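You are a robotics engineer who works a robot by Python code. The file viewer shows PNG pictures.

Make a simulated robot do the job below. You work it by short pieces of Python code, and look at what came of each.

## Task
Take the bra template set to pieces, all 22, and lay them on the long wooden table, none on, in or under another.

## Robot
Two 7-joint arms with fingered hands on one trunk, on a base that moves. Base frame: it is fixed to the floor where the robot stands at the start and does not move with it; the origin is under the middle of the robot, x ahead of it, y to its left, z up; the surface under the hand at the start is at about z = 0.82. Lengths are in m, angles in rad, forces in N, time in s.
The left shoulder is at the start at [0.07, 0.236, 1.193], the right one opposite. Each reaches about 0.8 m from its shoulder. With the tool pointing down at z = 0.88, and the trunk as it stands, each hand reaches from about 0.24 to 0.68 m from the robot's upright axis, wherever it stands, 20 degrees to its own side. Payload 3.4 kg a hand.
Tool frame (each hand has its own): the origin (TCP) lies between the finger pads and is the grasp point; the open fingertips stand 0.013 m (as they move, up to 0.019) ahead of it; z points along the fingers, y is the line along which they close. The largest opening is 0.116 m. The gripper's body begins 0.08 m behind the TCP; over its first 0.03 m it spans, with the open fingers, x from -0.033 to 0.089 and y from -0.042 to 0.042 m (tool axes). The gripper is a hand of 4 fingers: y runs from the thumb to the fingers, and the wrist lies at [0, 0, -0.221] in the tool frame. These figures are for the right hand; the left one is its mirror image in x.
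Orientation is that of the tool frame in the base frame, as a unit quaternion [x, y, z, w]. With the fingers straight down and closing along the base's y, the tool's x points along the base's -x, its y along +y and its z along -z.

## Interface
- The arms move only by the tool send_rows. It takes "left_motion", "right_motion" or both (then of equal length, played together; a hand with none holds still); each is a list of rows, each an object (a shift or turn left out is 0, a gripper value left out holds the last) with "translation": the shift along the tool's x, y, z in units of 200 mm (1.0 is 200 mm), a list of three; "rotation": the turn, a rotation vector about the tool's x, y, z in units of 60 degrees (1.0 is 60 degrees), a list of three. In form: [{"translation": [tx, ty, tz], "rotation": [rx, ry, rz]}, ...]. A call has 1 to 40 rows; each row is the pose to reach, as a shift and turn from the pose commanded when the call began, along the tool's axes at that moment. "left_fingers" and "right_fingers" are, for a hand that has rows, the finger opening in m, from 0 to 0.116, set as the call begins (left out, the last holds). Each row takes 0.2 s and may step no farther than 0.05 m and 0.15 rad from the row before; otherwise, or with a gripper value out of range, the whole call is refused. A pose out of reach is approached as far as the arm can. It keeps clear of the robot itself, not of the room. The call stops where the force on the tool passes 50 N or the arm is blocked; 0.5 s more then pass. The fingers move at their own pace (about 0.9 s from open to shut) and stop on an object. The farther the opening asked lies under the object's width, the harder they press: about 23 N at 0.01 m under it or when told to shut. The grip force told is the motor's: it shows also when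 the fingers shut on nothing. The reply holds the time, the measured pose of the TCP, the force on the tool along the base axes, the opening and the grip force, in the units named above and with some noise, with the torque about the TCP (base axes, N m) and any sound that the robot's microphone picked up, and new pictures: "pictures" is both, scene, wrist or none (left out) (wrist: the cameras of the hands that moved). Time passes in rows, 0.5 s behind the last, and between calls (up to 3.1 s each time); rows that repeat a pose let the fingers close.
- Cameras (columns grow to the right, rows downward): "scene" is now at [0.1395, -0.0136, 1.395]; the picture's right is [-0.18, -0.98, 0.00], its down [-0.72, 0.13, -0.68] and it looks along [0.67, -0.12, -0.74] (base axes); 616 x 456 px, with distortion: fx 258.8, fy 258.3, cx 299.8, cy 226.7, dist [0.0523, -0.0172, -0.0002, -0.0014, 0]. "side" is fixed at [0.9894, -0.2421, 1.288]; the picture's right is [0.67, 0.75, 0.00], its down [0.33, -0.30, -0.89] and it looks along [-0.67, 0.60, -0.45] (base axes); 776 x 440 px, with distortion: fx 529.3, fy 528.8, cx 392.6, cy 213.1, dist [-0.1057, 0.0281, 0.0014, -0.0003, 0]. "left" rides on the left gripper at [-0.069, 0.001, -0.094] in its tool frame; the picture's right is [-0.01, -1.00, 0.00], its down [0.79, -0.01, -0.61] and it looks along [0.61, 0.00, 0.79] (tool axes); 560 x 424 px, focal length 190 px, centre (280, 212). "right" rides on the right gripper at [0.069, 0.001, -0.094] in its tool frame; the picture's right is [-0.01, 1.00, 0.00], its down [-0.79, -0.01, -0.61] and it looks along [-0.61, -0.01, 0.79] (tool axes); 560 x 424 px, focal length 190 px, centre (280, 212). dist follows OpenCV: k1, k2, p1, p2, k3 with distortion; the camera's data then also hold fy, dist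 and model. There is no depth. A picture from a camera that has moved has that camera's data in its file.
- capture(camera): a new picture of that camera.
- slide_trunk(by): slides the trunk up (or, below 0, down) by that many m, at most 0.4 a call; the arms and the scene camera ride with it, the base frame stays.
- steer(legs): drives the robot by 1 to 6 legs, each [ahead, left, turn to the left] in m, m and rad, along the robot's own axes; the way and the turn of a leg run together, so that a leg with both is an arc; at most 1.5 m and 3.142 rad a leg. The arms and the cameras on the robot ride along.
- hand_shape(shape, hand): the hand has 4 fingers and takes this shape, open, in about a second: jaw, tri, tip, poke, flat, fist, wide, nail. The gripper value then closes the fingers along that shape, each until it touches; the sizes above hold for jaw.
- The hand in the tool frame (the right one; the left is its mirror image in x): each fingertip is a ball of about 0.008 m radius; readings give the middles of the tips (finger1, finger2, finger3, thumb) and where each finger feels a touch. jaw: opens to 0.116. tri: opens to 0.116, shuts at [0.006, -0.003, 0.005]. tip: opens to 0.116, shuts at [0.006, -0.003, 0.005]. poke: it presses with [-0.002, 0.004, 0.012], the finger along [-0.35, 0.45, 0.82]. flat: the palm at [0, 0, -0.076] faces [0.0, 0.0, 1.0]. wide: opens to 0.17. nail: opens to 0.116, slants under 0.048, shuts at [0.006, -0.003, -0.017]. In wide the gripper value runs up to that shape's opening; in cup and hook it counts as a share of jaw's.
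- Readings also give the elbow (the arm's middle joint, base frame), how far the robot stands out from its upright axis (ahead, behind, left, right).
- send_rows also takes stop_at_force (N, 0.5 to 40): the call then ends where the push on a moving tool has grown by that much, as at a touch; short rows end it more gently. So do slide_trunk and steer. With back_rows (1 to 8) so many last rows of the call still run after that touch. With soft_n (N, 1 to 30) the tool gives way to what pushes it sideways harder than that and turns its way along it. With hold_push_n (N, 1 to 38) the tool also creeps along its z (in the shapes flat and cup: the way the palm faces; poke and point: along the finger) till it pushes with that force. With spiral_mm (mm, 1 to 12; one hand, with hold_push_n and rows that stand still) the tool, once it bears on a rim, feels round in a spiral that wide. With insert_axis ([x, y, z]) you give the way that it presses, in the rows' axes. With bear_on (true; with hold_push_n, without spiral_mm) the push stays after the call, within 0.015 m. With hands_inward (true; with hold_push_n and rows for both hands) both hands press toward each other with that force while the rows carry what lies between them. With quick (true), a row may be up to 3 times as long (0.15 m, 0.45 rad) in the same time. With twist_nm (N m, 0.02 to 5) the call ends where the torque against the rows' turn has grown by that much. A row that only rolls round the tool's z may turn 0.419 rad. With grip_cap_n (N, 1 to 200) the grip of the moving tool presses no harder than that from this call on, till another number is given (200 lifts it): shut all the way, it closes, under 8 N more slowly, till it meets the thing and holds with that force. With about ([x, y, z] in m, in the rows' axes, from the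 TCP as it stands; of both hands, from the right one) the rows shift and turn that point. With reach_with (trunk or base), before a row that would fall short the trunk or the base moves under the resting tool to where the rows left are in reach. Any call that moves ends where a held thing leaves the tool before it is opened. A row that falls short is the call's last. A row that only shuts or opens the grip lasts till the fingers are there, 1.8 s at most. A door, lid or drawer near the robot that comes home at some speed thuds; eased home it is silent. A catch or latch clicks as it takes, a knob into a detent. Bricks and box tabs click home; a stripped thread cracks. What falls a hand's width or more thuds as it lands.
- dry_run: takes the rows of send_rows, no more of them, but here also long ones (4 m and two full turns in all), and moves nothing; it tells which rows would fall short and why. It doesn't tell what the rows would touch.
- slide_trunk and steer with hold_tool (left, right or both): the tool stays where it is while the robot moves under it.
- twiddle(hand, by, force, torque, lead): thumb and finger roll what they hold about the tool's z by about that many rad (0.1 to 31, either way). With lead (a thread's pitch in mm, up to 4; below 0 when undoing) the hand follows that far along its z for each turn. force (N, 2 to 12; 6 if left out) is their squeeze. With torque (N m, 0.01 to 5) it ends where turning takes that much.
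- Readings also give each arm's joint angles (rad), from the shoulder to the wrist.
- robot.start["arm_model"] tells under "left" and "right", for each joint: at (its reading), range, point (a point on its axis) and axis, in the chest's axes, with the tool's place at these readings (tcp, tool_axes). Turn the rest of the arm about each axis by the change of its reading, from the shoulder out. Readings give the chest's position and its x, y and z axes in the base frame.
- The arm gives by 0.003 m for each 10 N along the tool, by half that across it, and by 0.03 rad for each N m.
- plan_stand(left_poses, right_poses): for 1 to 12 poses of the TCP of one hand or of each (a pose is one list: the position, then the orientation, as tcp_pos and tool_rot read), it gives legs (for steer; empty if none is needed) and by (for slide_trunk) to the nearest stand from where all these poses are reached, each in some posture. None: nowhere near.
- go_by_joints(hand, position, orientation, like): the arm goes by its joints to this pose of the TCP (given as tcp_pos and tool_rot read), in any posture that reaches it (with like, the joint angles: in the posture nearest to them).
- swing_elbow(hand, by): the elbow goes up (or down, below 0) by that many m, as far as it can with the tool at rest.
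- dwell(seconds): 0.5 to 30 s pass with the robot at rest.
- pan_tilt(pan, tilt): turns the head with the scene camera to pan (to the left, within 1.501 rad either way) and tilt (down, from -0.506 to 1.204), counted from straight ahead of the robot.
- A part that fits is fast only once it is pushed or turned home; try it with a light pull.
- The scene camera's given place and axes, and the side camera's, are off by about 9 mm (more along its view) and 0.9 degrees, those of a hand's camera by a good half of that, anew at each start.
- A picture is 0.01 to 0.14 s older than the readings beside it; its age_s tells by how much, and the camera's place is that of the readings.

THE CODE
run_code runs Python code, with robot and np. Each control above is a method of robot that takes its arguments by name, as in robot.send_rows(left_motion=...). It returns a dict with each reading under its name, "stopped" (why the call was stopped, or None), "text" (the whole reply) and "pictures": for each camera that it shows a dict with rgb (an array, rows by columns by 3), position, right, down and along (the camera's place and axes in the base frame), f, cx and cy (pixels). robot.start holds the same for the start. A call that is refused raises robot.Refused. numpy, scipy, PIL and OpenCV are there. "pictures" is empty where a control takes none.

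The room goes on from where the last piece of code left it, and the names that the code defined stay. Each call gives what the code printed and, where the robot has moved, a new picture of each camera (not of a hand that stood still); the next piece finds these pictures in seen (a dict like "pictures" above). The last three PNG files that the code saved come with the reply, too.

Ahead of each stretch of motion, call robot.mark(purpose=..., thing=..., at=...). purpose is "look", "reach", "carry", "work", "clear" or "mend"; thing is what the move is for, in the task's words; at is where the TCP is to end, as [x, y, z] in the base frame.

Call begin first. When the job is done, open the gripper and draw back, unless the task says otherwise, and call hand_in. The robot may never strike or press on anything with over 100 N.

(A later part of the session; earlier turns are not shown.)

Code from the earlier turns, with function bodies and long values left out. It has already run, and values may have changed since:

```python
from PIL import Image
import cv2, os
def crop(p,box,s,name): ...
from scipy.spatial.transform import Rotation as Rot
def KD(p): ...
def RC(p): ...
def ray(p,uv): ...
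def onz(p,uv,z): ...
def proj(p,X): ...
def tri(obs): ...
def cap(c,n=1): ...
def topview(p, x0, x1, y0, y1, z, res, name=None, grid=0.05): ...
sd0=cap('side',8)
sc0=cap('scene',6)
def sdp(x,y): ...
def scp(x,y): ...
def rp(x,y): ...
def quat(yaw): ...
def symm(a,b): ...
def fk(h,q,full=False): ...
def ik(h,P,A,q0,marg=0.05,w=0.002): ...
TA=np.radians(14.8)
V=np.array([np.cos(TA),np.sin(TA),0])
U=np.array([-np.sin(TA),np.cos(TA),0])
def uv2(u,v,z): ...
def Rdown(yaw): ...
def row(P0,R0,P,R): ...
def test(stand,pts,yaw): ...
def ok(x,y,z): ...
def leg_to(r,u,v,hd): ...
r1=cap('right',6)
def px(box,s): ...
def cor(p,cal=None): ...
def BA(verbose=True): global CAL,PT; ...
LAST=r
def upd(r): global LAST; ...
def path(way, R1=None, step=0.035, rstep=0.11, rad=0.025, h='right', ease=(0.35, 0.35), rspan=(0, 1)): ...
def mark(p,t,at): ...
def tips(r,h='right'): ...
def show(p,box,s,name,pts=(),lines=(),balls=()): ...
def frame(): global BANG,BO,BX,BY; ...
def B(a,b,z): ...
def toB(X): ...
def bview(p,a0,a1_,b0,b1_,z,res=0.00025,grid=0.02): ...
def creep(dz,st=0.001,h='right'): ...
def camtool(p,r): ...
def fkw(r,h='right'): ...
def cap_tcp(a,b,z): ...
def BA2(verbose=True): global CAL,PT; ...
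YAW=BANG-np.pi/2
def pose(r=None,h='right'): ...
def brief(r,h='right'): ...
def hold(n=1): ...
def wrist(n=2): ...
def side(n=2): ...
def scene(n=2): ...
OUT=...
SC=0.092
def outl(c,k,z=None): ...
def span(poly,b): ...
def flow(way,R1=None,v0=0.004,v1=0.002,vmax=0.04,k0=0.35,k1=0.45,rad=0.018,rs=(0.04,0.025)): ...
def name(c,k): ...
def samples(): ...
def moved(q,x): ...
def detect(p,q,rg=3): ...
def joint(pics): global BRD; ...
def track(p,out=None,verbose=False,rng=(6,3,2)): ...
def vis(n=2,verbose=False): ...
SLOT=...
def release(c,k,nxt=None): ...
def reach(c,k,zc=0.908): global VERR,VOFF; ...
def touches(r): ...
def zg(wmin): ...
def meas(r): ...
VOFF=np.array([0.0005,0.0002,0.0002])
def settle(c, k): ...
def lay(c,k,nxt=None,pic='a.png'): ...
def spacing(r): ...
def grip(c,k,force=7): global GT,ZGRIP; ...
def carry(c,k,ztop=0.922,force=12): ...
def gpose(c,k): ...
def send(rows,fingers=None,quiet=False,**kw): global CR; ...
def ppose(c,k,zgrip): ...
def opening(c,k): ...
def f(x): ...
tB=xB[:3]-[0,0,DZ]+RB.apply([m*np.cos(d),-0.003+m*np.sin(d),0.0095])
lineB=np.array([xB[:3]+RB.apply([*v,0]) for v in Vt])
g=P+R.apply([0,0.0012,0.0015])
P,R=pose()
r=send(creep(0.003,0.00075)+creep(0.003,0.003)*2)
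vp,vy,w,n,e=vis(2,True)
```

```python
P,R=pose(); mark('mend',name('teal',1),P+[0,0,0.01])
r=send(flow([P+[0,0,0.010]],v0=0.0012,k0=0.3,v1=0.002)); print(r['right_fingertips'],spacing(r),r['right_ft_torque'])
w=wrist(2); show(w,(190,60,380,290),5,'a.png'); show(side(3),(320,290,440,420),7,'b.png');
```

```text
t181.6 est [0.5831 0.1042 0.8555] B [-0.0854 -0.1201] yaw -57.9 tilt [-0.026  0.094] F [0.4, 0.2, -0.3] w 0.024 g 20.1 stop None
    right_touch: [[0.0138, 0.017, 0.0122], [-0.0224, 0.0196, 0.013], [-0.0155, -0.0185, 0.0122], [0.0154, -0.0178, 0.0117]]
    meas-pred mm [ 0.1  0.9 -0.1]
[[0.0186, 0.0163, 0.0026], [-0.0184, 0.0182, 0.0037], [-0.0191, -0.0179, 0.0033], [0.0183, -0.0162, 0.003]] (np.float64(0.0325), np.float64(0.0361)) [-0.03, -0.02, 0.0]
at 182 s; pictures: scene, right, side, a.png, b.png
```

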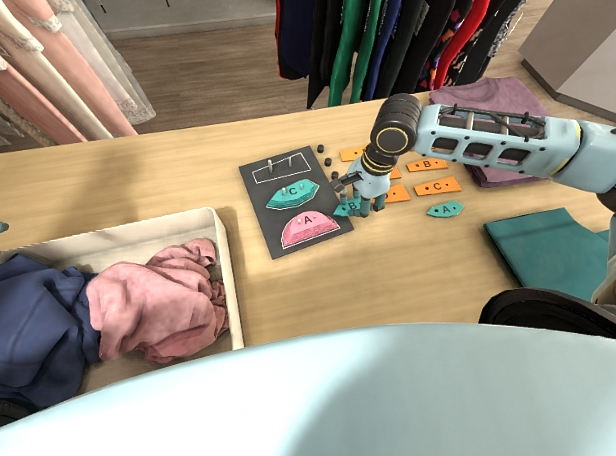

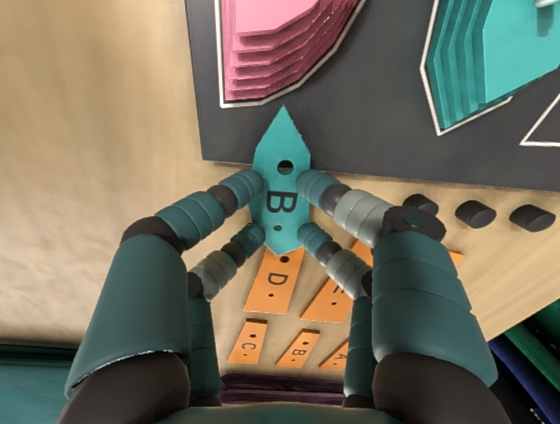

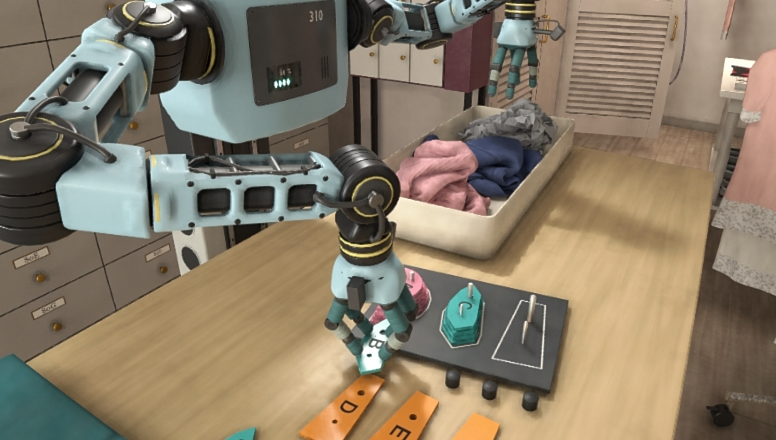

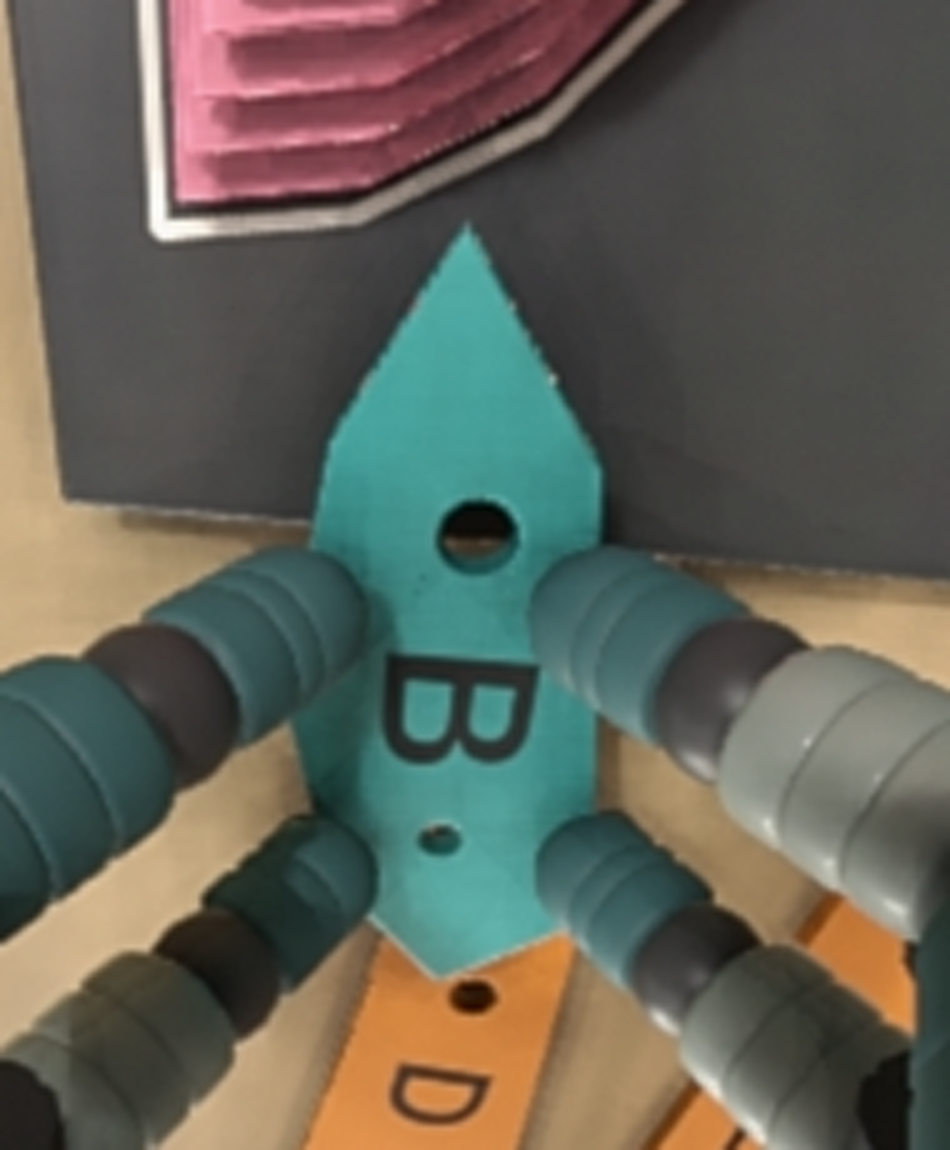

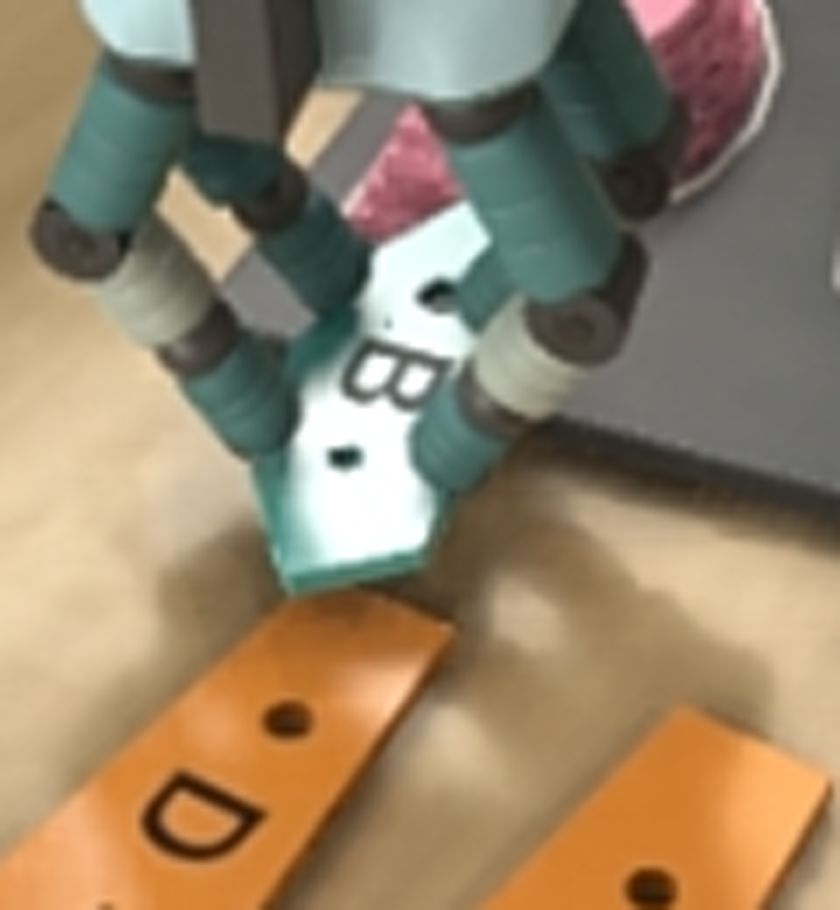

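```python
ZGRIP=0.8562+0.0103
t,Rp=ppose('teal',1,ZGRIP); t[2]=0.8362; mark('carry',name('teal',1),t); P,R=pose()
rows=flow([P-0.035*BY-0.005*BX+[0,0,0.002],[t[0],t[1],0.856],t],Rp,v0=0.006,k0=0.4,v1=0.002,k1=0.5,rad=0.012,rs=(0.01,0.02)); dr=robot.dry_run(right_motion=rows)['text']; assert 'short' not in dr,dr
r=send(rows); print(t)
w=wrist(2); show(w,(100,40,460,300),3,'a.png');
```

```text
t184.6 est [ 0.5296 -0.1297  0.8365] B [-0.2337 -0.3088] yaw -68.8 tilt [ 0.007 -0.   ] F [0.0, 1.8, 0.5] w 0.0239 g 20.1 stop None
    right_touch: [[0.0143, 0.0166, 0.0122], [-0.0229, 0.019, 0.013], [-0.0138, -0.0185, 0.0122], [0.0157, -0.0185, 0.0116]]
    meas-pred mm [-0.6  0.4  0.4]
[ 0.53   -0.13    0.8362]
at 185 s; pictures: scene, right, side, a.png
```

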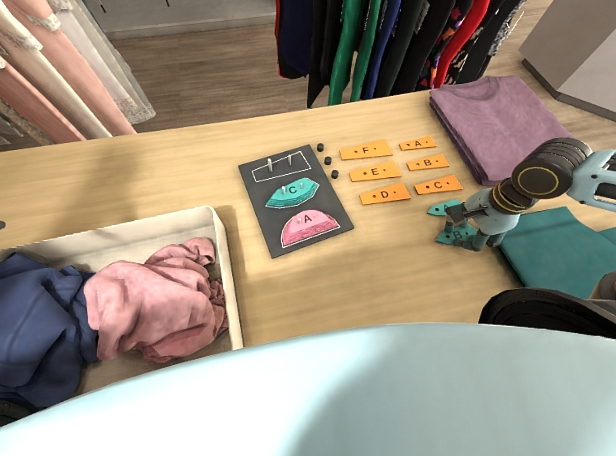

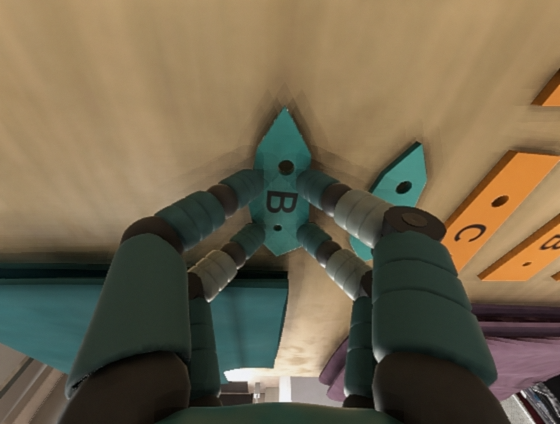

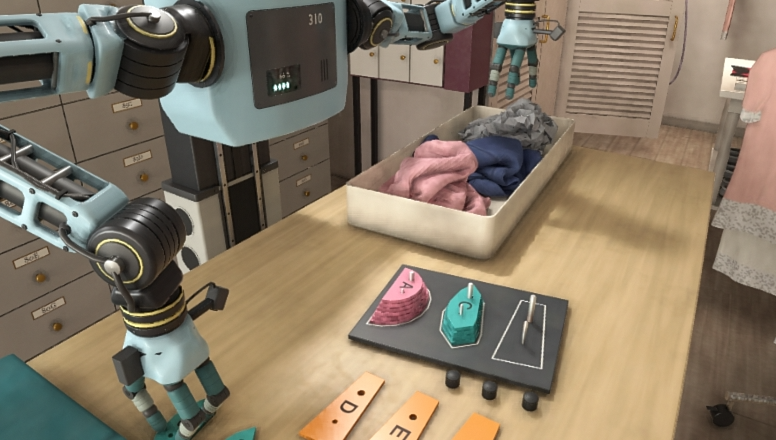

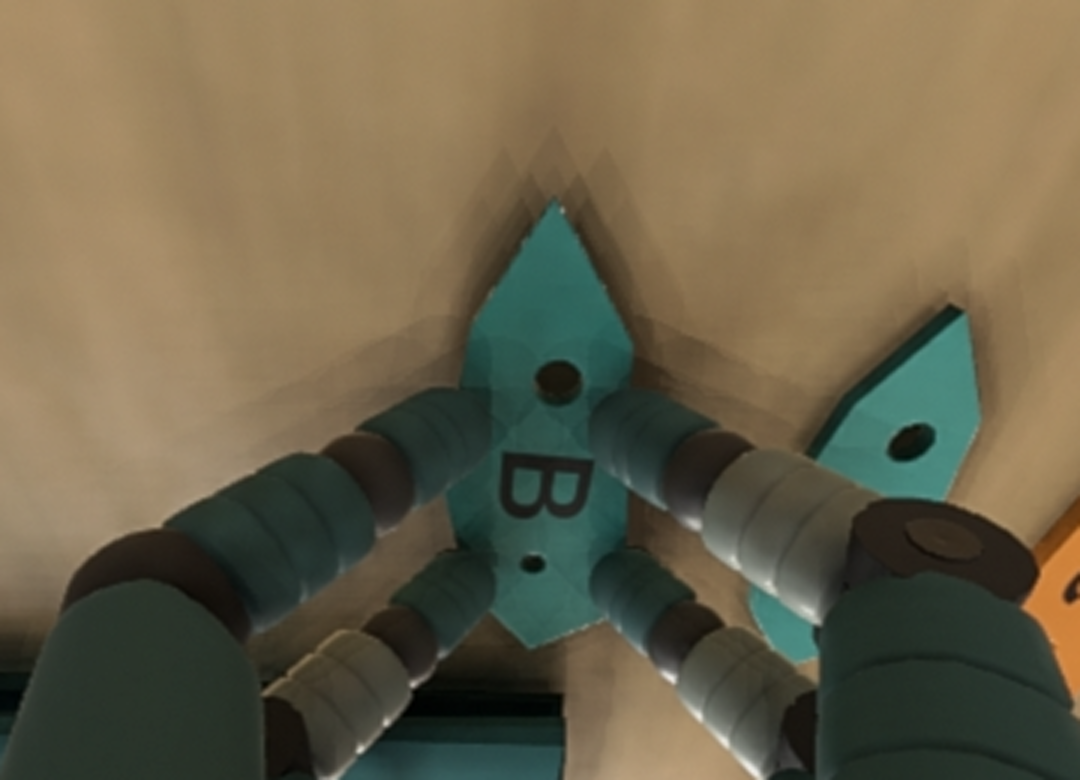

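```python
release('teal',1,('teal',2))
BOFF={}
SLOT.update({('teal',2):(-0.256,0.410),('teal',3):(-0.126,0.385),('teal',4):(-0.127,0.460),('teal',5):(-0.128,0.538),
 ('pink',0):(0.137,0.440),('pink',1):(0.135,0.372),('pink',2):(0.130,0.300),('pink',3):(-0.245,0.333),('pink',4):(0.010,0.378),('pink',5):(0.013,0.458)})
for nm,o in [('rim near',[(sd0,(347,182)),(sc0,(95,296))]),('rim far',[(sd0,(493,216)),(sc0,(69,279)),(r1,(333,183))])]:
    X,e=tri([(cor(p),np.array(uv,float)) for p,uv in o]); print(nm,X@U,X@V,X[2],e)
q=cor(r1)
for z in (0.91,0.93): print(z,[(round(X@U,3),round(X@V,3)) for X in onz(q,[(320,155),(323,80),(325,10)],z)])
x,y,h=LAST['robot x, y, heading']; here=np.array([x,y,0]); P,R=pose()
def tst(stand,pts):
    sh=here-uv2(*stand,0); return robot.dry_run(right_motion=[row(P,R,p+sh,Rr) for p,Rr in pts])['text'].split('\n')[0][:150]
for c,k in [('teal',2),('teal',3),('teal',4),('teal',5)]+[('pink',k) for k in range(6)]:
    g,d=gpose(c,k)[:2]; t,Rp=ppose(c,k,g[2]+0.001)
    print(c,k,tst((0.187,0.068),[(np.r_[g[:2],0.92],Rdown(YAW+d)),(g,Rdown(YAW+d)),(np.r_[g[:2],0.92],Rdown(YAW+d)),(np.r_[t[:2],0.88],Rp),(t,Rp),(np.r_[t[:2],0.90],Rp)]))
```

```text
released teal 1 F [0.2, -0.4, 0.4] w 0.0363 None
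rim near 0.13408341189213585 0.43575828761194835 0.9982113936077511 [array([ 12.3, -13.4]), array([19.7,  6.7])]
rim far 0.2642656563792122 0.6100230934904897 0.9080560189880689 [array([-0.8,  1.5]), array([-1.5, -1.6]), array([ 0.2, -1.5])]
0.91 [(np.float64(0.239), np.float64(0.567)), (np.float64(0.233), np.float64(0.481)), (np.float64(0.228), np.float64(0.426))]
0.93 [(np.float64(0.235), np.float64(0.56)), (np.float64(0.229), np.float64(0.48)), (np.float64(0.225), np.float64(0.429))]
teal 2 every row is in reach
teal 3 every row is in reach
teal 4 every row is in reach
teal 5 every row is in reach
pink 0 every row is in reach
pink 1 every row is in reach
pink 2 every row is in reach
pink 3 every row is in reach
pink 4 every row is in reach
pink 5 every row is in reach
at 186 s; pictures: scene, right, side
```

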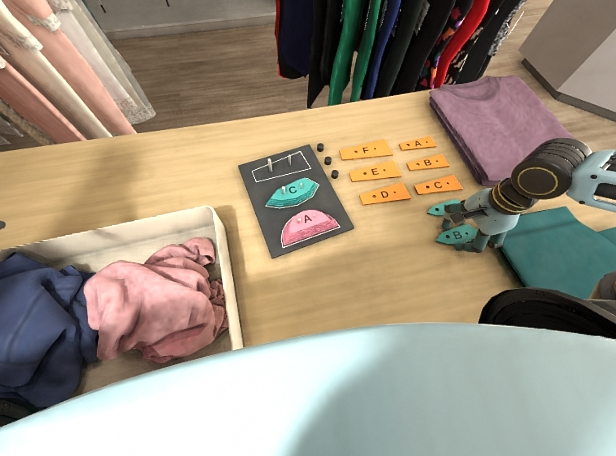

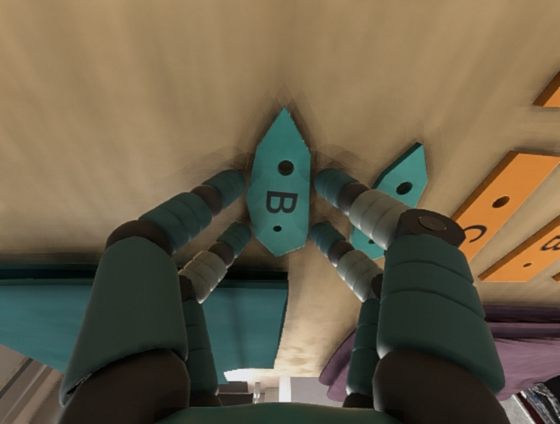

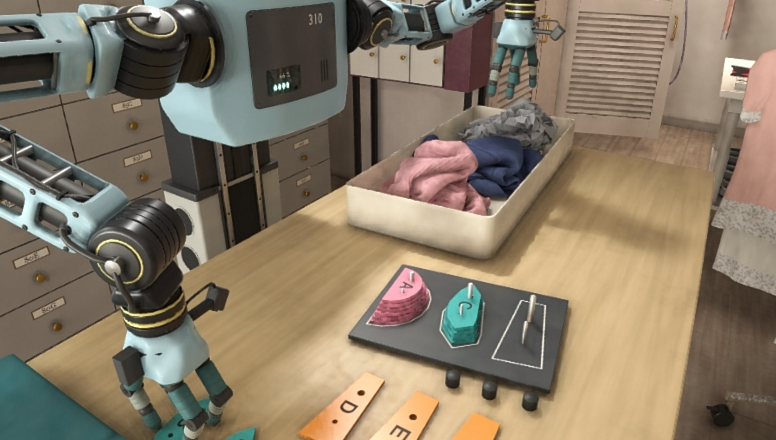

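```python
import inspect
sc=scene(); sd=side(); w=wrist()
Image.fromarray(cv2.resize(sc['rgb'],None,fx=2,fy=2,interpolation=cv2.INTER_CUBIC)).save('a.png')
Image.fromarray(cv2.resize(sd['rgb'],None,fx=1.6,fy=1.6,interpolation=cv2.INTER_CUBIC)).save('b.png')
Image.fromarray(cv2.resize(w['rgb'],None,fx=2,fy=2,interpolation=cv2.INTER_CUBIC)).save('c.png')
```

```text
at 186 s; pictures: a.png, b.png, c.png
```

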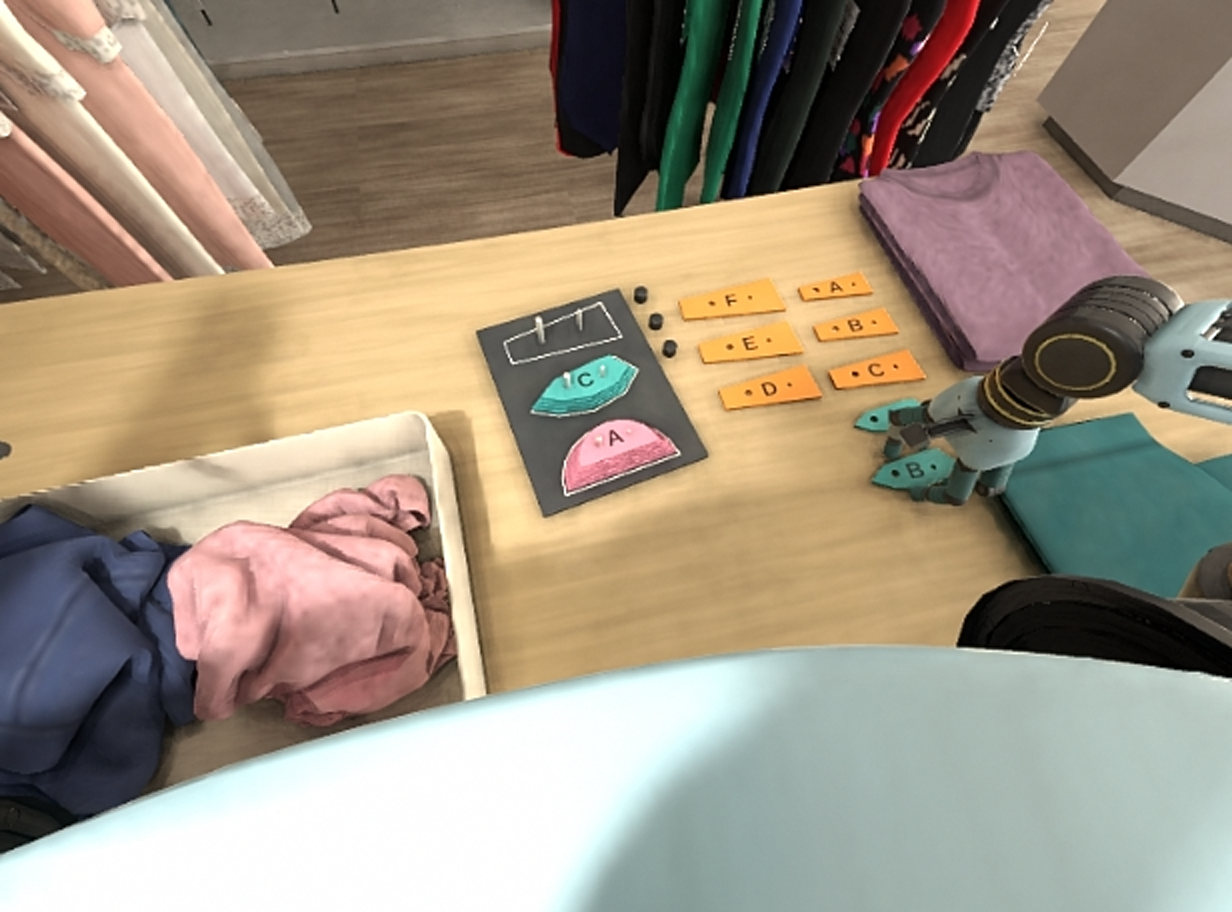

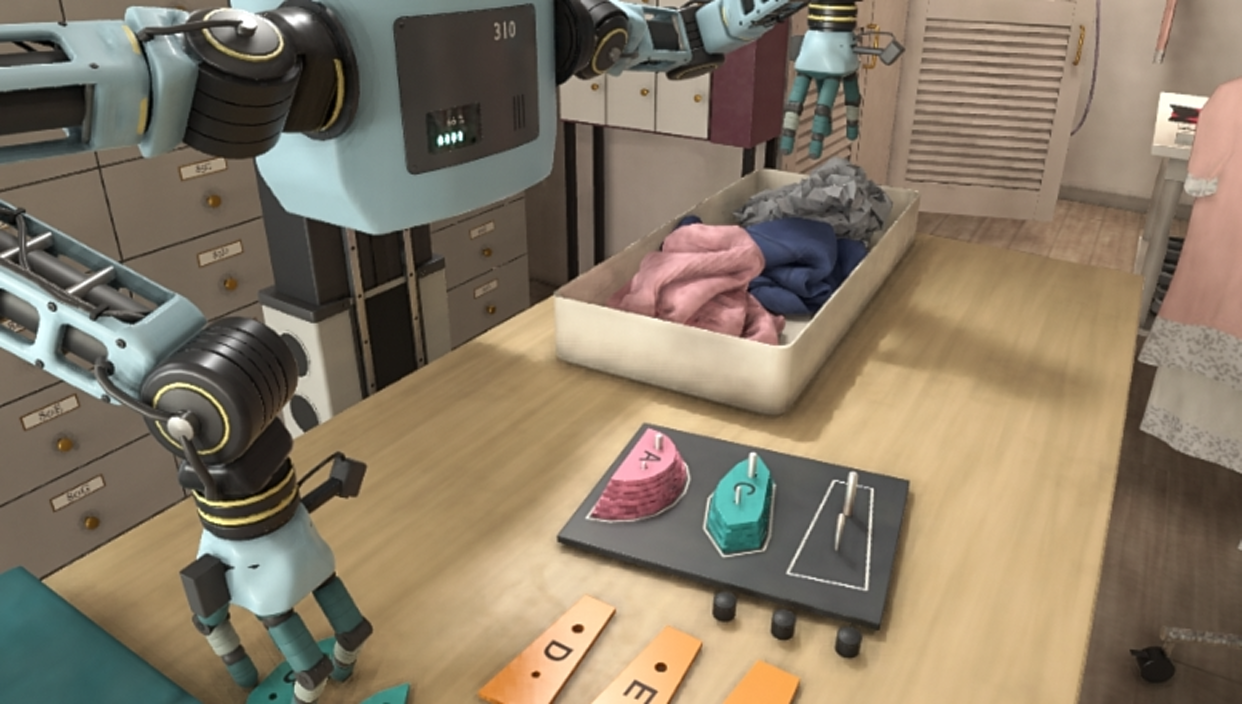

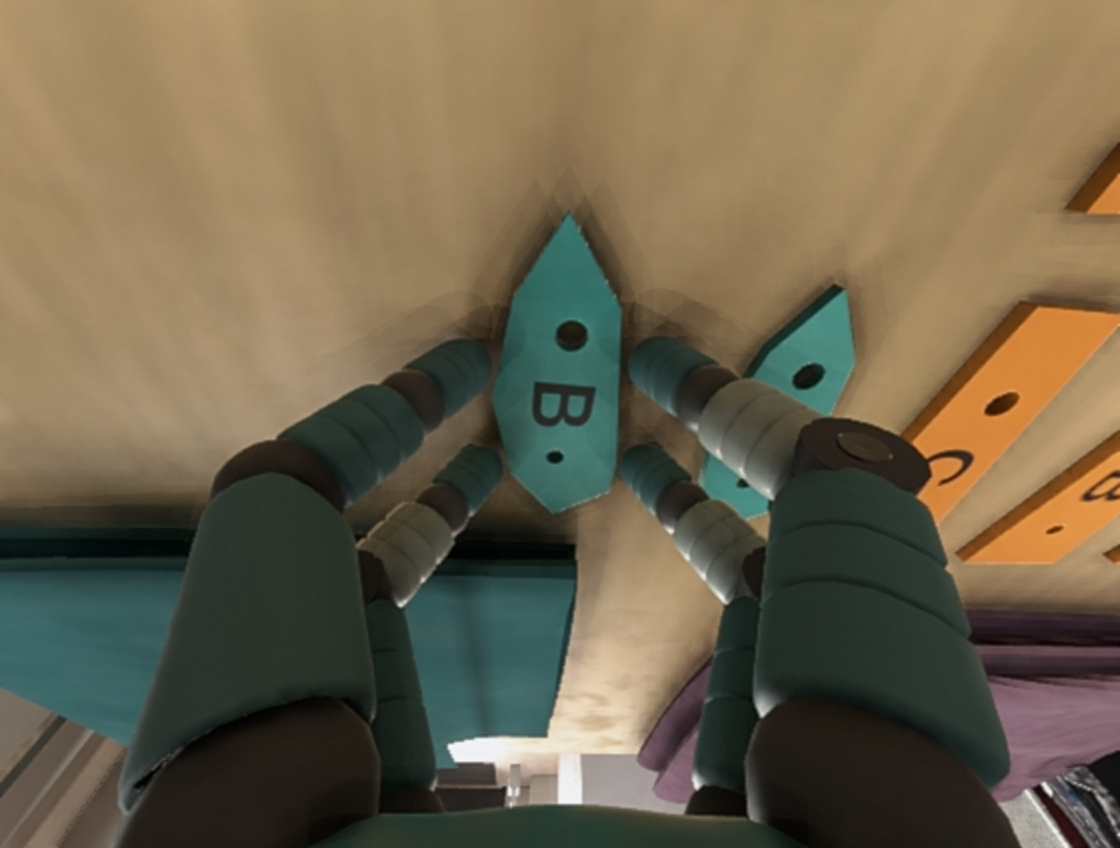

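```python
def poly_at(c,k,uv):
    P=OUT[c]*(1+SC*k)   # (a,b): a->v, b->u
    return np.c_[uv[0]+P[:,1],uv[1]+P[:,0]]
def segd(p,a,b):
    t=np.clip((p-a)@(b-a)/((b-a)@(b-a)),0,1); return np.linalg.norm(p-a-t*(b-a))
def pd(P,Q):
    if any(cv2.pointPolygonTest((Q*1000).astype(np.float32),tuple(map(float,p*1000)),False)>0 for p in P): return -1
    return min(min(segd(p,a,b) for p in P for a,b in zip(Q,np.roll(Q,-1,0))),min(segd(p,a,b) for p in Q for a,b in zip(P,np.roll(P,-1,0))))
NS=dict(SLOT)
NS.update({('teal',2):(-0.258,0.410),('teal',3):(-0.128,0.388),('teal',4):(-0.128,0.462),('teal',5):(-0.130,0.540),
 ('pink',0):(0.123,0.445),('pink',1):(0.124,0.374),('pink',2):(0.005,0.462),('pink',3):(0.002,0.383),('pink',4):(0.122,0.296),('pink',5):(-0.238,0.326)})
PL={k:poly_at(*k,v) for k,v in NS.items()}
PL['board']=np.array([(0.159,0.502),(-0.037,0.539),(0.012,0.804),(0.208,0.766)])
PL['green']=np.array([(-0.33,0.22),(-0.33,0.51),(-0.6,0.51),(-0.6,0.22)])
order=[('teal',k) for k in range(2,6)]+[('pink',k) for k in range(6)]
for i,k in enumerate(order):
    d=sorted((pd(PL[k],Q),str(n)) for n,Q in PL.items() if n!=k)[:2]
    t,dd,m,w1,w2=gpose(*k); o=opening(*k); pp,Rp=ppose(*k,0.86)
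    tips_=[pp+Rp.apply([sx*0.019,sy*(o/2+0.008),0]) for sx in(1,-1) for sy in (1,-1)]
    fd=min(min(segd(np.array([x@U,x@V]),a,b) for a,b in zip(Q,np.roll(Q,-1,0)))-0.008 for x in tips_ for n,Q in PL.items() if n!=k and n not in order[i:])
    print(k,[(round(a*1000),b) for a,b in d],'finger gap',round(fd*1000),'w',round(w1,4),round(w2,4),'open',round(o,4),'d',np.degrees(dd).round(1),'z',t[2].round(4), 'size',np.ptp(PL[k],axis=0).round(3))
sc=scene(3)
im=show(sc,(180,100,560,360),3,'a.png',lines=[[uv2(u,v,0.826) for u,v in P] for n,P in PL.items()])
```

```text
('teal', 2) [(17, 'green'), (21, "('teal', 3)")] finger gap 16 w 0.0358 0.0398 open 0.0358 d 5.5 z 0.861 size [0.11  0.047]
('teal', 3) [(19, "('pink', 3)"), (21, "('teal', 2)")] finger gap 53 w 0.0391 0.0429 open 0.0389 d 5.8 z 0.8562 size [0.119 0.051]
('teal', 4) [(19, "('teal', 1)"), (19, "('pink', 2)")] finger gap 13 w 0.0424 0.0461 open 0.0421 d 5.8 z 0.8512 size [0.127 0.055]
('teal', 5) [(18, "('teal', 0)"), (24, "('orange', 3)")] finger gap 13 w 0.0456 0.0493 open 0.0453 d 5.8 z 0.8462 size [0.136 0.058]
('pink', 0) [(23, "('pink', 2)"), (29, "('pink', 1)")] finger gap 32 w 0.0362 0.0362 open 0.0322 d 0.0 z 0.871 size [0.089 0.041]
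('pink', 1) [(17, "('pink', 3)"), (28, "('pink', 4)")] finger gap 21 w 0.0403 0.0403 open 0.0363 d 0.0 z 0.8662 size [0.097 0.044]
('pink', 2) [(19, "('teal', 4)"), (23, "('pink', 0)")] finger gap 17 w 0.0445 0.0445 open 0.0405 d 0.0 z 0.8612 size [0.106 0.048]
('pink', 3) [(17, "('pink', 1)"), (19, "('teal', 3)")] finger gap 17 w 0.0486 0.0486 open 0.0446 d 0.0 z 0.8562 size [0.114 0.052]
('pink', 4) [(28, "('pink', 1)"), (52, "('pink', 3)")] finger gap -6 w 0.0528 0.0528 open 0.0488 d 0.0 z 0.8512 size [0.122 0.056]
('pink', 5) [(27, 'green'), (33, "('teal', 2)")] finger gap -2 w 0.0565 0.0565 open 0.0525 d 0.0 z 0.8462 size [0.13  0.059]
at 186 s; pictures: a.png
```

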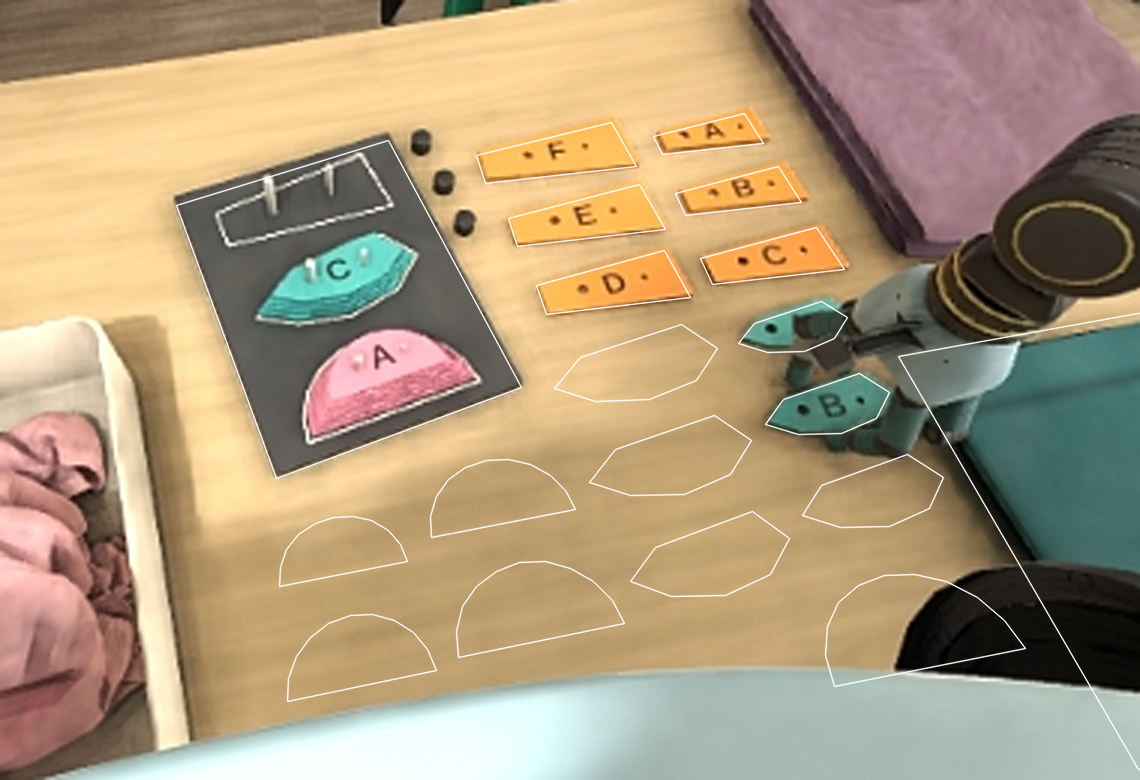

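```python
SLOT.update(NS)
P,R=pose(); up=P+[0,0,0.062]
mark('clear',name('teal',1),up)
r=send(flow([up],v0=0.008,k0=0.6,v1=0.01,k1=0.8),quiet=True); brief(r)
lg=leg_to(LAST,0.187,0.068,TA); print(lg)
mark('reach',name('teal',2),gpose('teal',2)[0])
r=upd(robot.steer(legs=[lg])); EP=meas(LAST)[0]; CR=Rot.from_quat(LAST['right_tool_rot']); brief(r); print(r['robot x, y, heading'], r['chest position'])
sc=scene(3)
im=show(sc,(120,60,560,360),2.6,'a.png',lines=[[uv2(u,v,0.826) for u,v in P] for n,P in PL.items()])
P,R=pose()
for k in order:
    t,d,*_=gpose(*k); pp,Rp=ppose(*k,t[2])
    txt=robot.dry_run(right_motion=[row(P,R,t+[0,0,0.05],Rdown(YAW+d)),row(P,R,t,Rdown(YAW+d)),row(P,R,pp+[0,0,0.05],Rp),row(P,R,pp,Rp)])['text']
    print(k,pp.round(3),txt[:150].replace('\n',' '))
```

```text
t187.1 est [ 0.5299 -0.1295  0.8984] B [-0.2333 -0.3087] yaw -68.8 tilt [ 0.009 -0.001] F [-0.4, -0.3, -0.1] w 0.0361 g 0.0 stop None
[-0.12374084596120355, 0.03870420161973102, -0.0006912707048392086]
t188.8 est [ 0.3998 -0.124   0.8978] B [-0.3487 -0.2482] yaw -68.8 tilt [ 0.007 -0.   ] F [-0.8, 0.5, -0.4] w 0.0361 g 0.1 stop None
[0.0183, 0.2009, 0.255] [0.0152, 0.1994, 1.1869]
('teal', 2) [ 0.461 -0.145  0.836] every row is in reach right fingertips at the last pose, as now bent (base frame): [[0.479, -0.119, 0.831], [0.492, -0.154, 0.831], [0.444, -0.172, 0.
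('teal', 3) [ 0.406 -0.025  0.836] every row is in reach right fingertips at the last pose, as now bent (base frame): [[0.424, 0.001, 0.831], [0.438, -0.034, 0.831], [0.389, -0.052, 0.8
('teal', 4) [ 0.478 -0.006  0.836] every row is in reach right fingertips at the last pose, as now bent (base frame): [[0.496, 0.02, 0.831], [0.509, -0.015, 0.831], [0.46, -0.034, 0.831
('teal', 5) [0.553 0.012 0.836] every row is in reach right fingertips at the last pose, as now bent (base frame): [[0.571, 0.038, 0.831], [0.585, 0.003, 0.831], [0.536, -0.016, 0.83
('pink', 0) [0.397 0.232 0.836] every row is in reach right fingertips at the last pose, as now bent (base frame): [[0.417, 0.257, 0.832], [0.427, 0.22, 0.832], [0.376, 0.207, 0.832]
('pink', 1) [0.328 0.215 0.836] every row is in reach right fingertips at the last pose, as now bent (base frame): [[0.348, 0.24, 0.832], [0.358, 0.203, 0.832], [0.308, 0.189, 0.832]
('pink', 2) [0.444 0.122 0.836] every row is in reach right fingertips at the last pose, as now bent (base frame): [[0.464, 0.147, 0.832], [0.474, 0.11, 0.831], [0.423, 0.097, 0.832]
('pink', 3) [0.368 0.099 0.836] every row is in reach right fingertips at the last pose, as now bent (base frame): [[0.389, 0.124, 0.832], [0.398, 0.087, 0.832], [0.348, 0.074, 0.832
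('pink', 4) [0.254 0.193 0.836] every row is in reach right fingertips at the last pose, as now bent (base frame): [[0.274, 0.218, 0.832], [0.284, 0.181, 0.832], [0.233, 0.168, 0.832
('pink', 5) [ 0.375 -0.147  0.836] every row is in reach right fingertips at the last pose, as now bent (base frame): [[0.395, -0.122, 0.831], [0.405, -0.159, 0.831], [0.355, -0.173, 0.
at 189 s; pictures: scene, right, left, side, a.png
```

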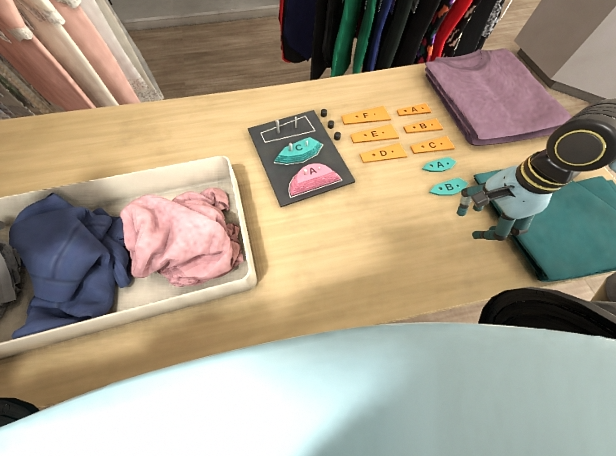

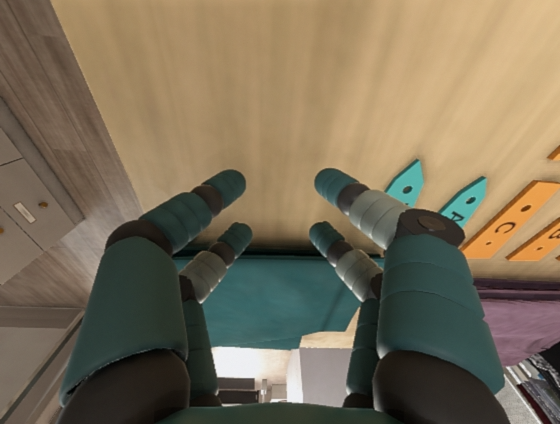

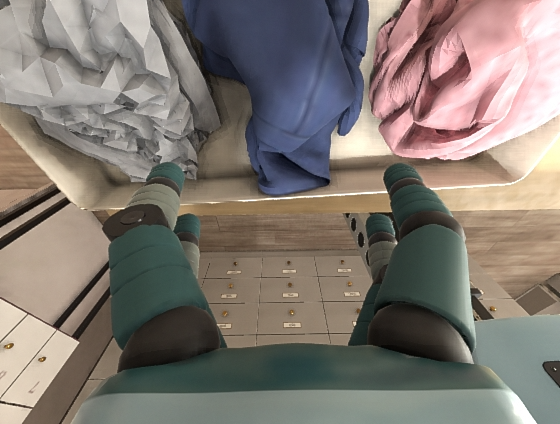

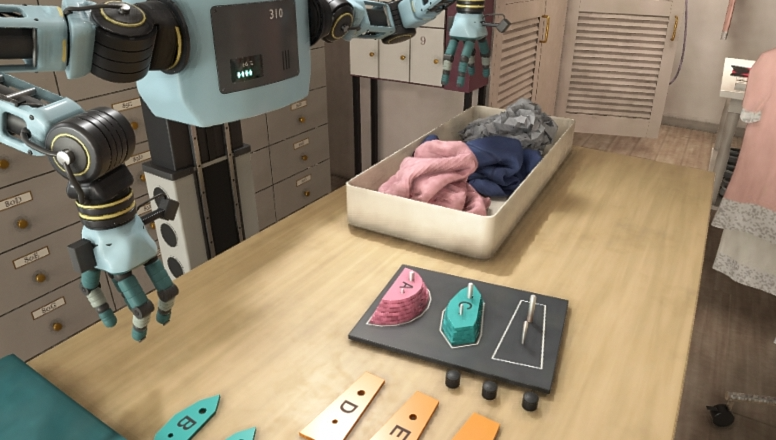

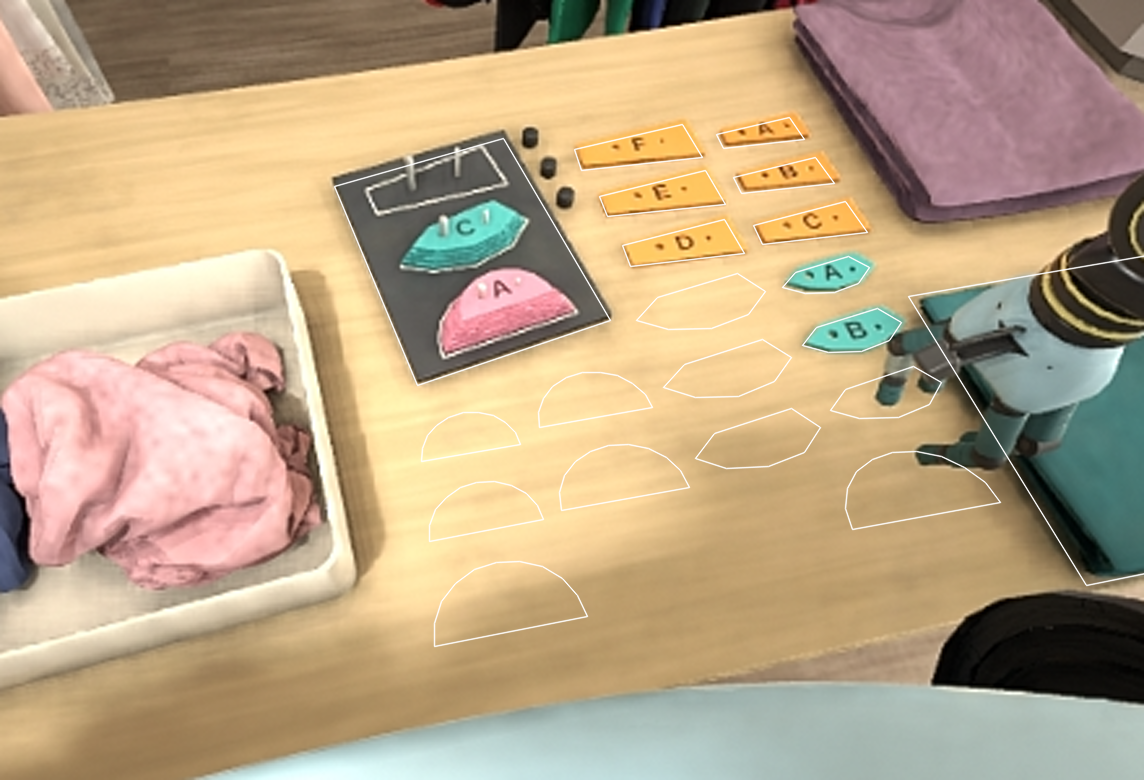

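```python
c,k='teal',2
t,d,m,w1,w2=gpose(c,k); P,R=pose(); g=t-VOFF; mark('reach',name(c,k),g)
rows=flow([[g[0],g[1],0.915],g+[0,0,0.022]],Rdown(YAW+d),v0=0.012,k0=0.5,v1=0.006,rs=(0.01,0.02))
dr=robot.dry_run(right_motion=rows)['text']; assert 'short' not in dr,dr
r=send(rows,opening(c,k),quiet=True); brief(r)
vp,vy,p,n,e=vis(3); print(len(rows),'vis-EP',((vp-EP)*1000).round(1),'err',((toB(vp)-toB(t))*1000).round(1),'yaw err',np.degrees(vy-YAW-d).round(2),n,e)
show(p,(150,60,420,300),3,'a.png',lines=[outl(c,k)]);
```

```text
t192.3 est [0.6076 0.2494 0.8824] B [-0.0013  0.0007] yaw -59.2 tilt [-0.007 -0.001] F [-0.1, 0.2, -0.3] w 0.0361 g 0.0 stop None
15 vis-EP [ 0.6 -0.2  0.5] err [ 0.4  0.4 21.9] yaw err 0.04 212 0.26621232845530624
at 192 s; pictures: scene, right, side, a.png
```

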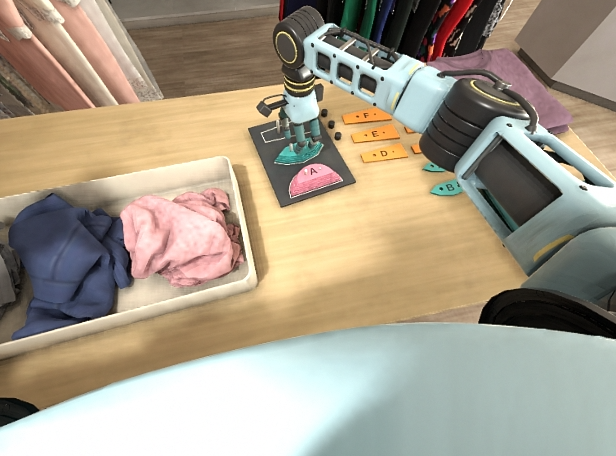

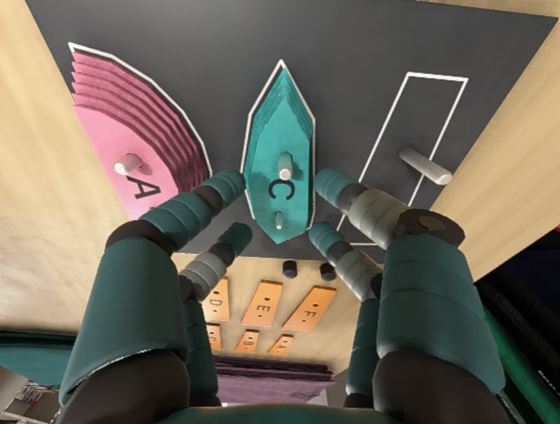

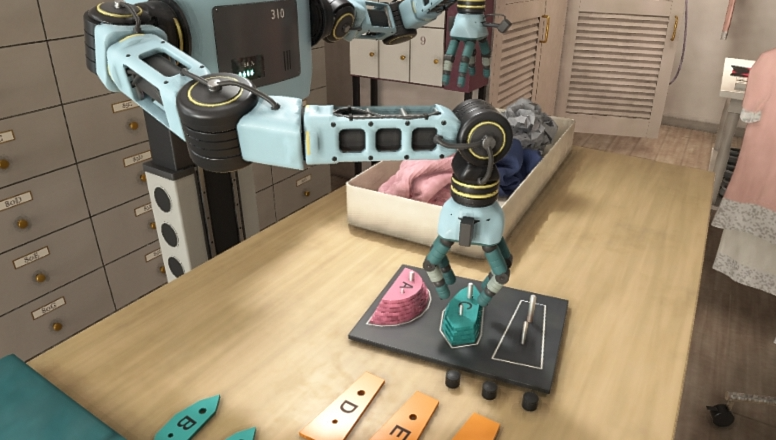

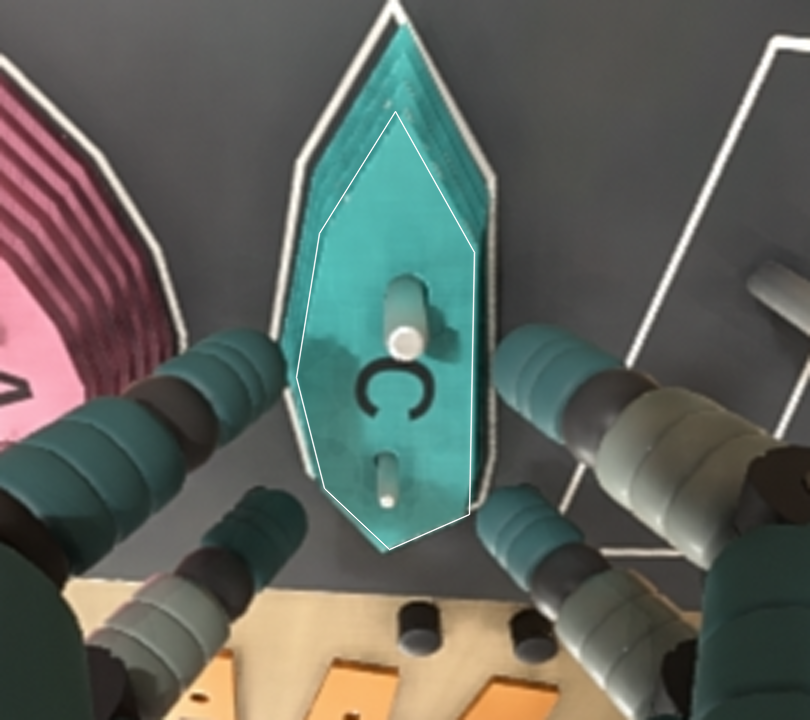

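```python
def tighten(force=20):
    r=send(hold(1),0.0,grip_cap_n=force,quiet=True); T=touches(r)
    print('tight g',r['right_grasp_force'],'w',r['right_width'],'tips',np.round(spacing(r),4),'F',r['right_ft_force'],'touch',T)
    return r
P,R=pose(); g=P-(vp-t)*[0.6,0.6,1]
r=send(flow([g],v0=0.005,k0=0.5,v1=0.003),quiet=True); brief(r)
vp,vy,p,n,e=vis(2); VERR=vp-t; VOFF=0.5*VOFF+0.5*(vp-EP); print('err',((toB(vp)-toB(t))*1000).round(1),n,e)
p=grip(c,k); r=tighten()
w=wrist(2); show(w,(190,80,380,280),4,'a.png',lines=[outl(c,k)]);
```

```text
t194.1 est [0.6077 0.249  0.8602] B [-0.0014  0.0004] yaw -59.2 tilt [-0.004  0.   ] F [1.4, 0.6, 1.8] w 0.0361 g 0.0 stop None
    right_touch: [-, [-0.0193, 0.0204, 0.0089], -, -]
err [ 0.2  0.7 -0.9] 156 0.16305714387503267
grip teal 2 expect 0.0358 0.0398 tips 0.0361 0.0388 touch [[0.014, 0.0184, 0.012], [-0.0226, 0.0203, 0.0125], [-0.0145, -0.0199, 0.0121], [0.0146, -0.0187, 0.0128]] g 7.1 w 0.0258 F [-0.3, 1.0, 4.7] err [-0.4 -0.3  0.5]
tight g 16.5 w 0.0216 tips [0.0217 0.0277] F [6.5, 4.9, 2.9] touch [[0.0202, 0.0068, 0.004], [-0.0216, 0.0198, 0.0117], [-0.021, -0.0039, 0.0003], None]
at 196 s; pictures: scene, right, side, g.png, a.png
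```

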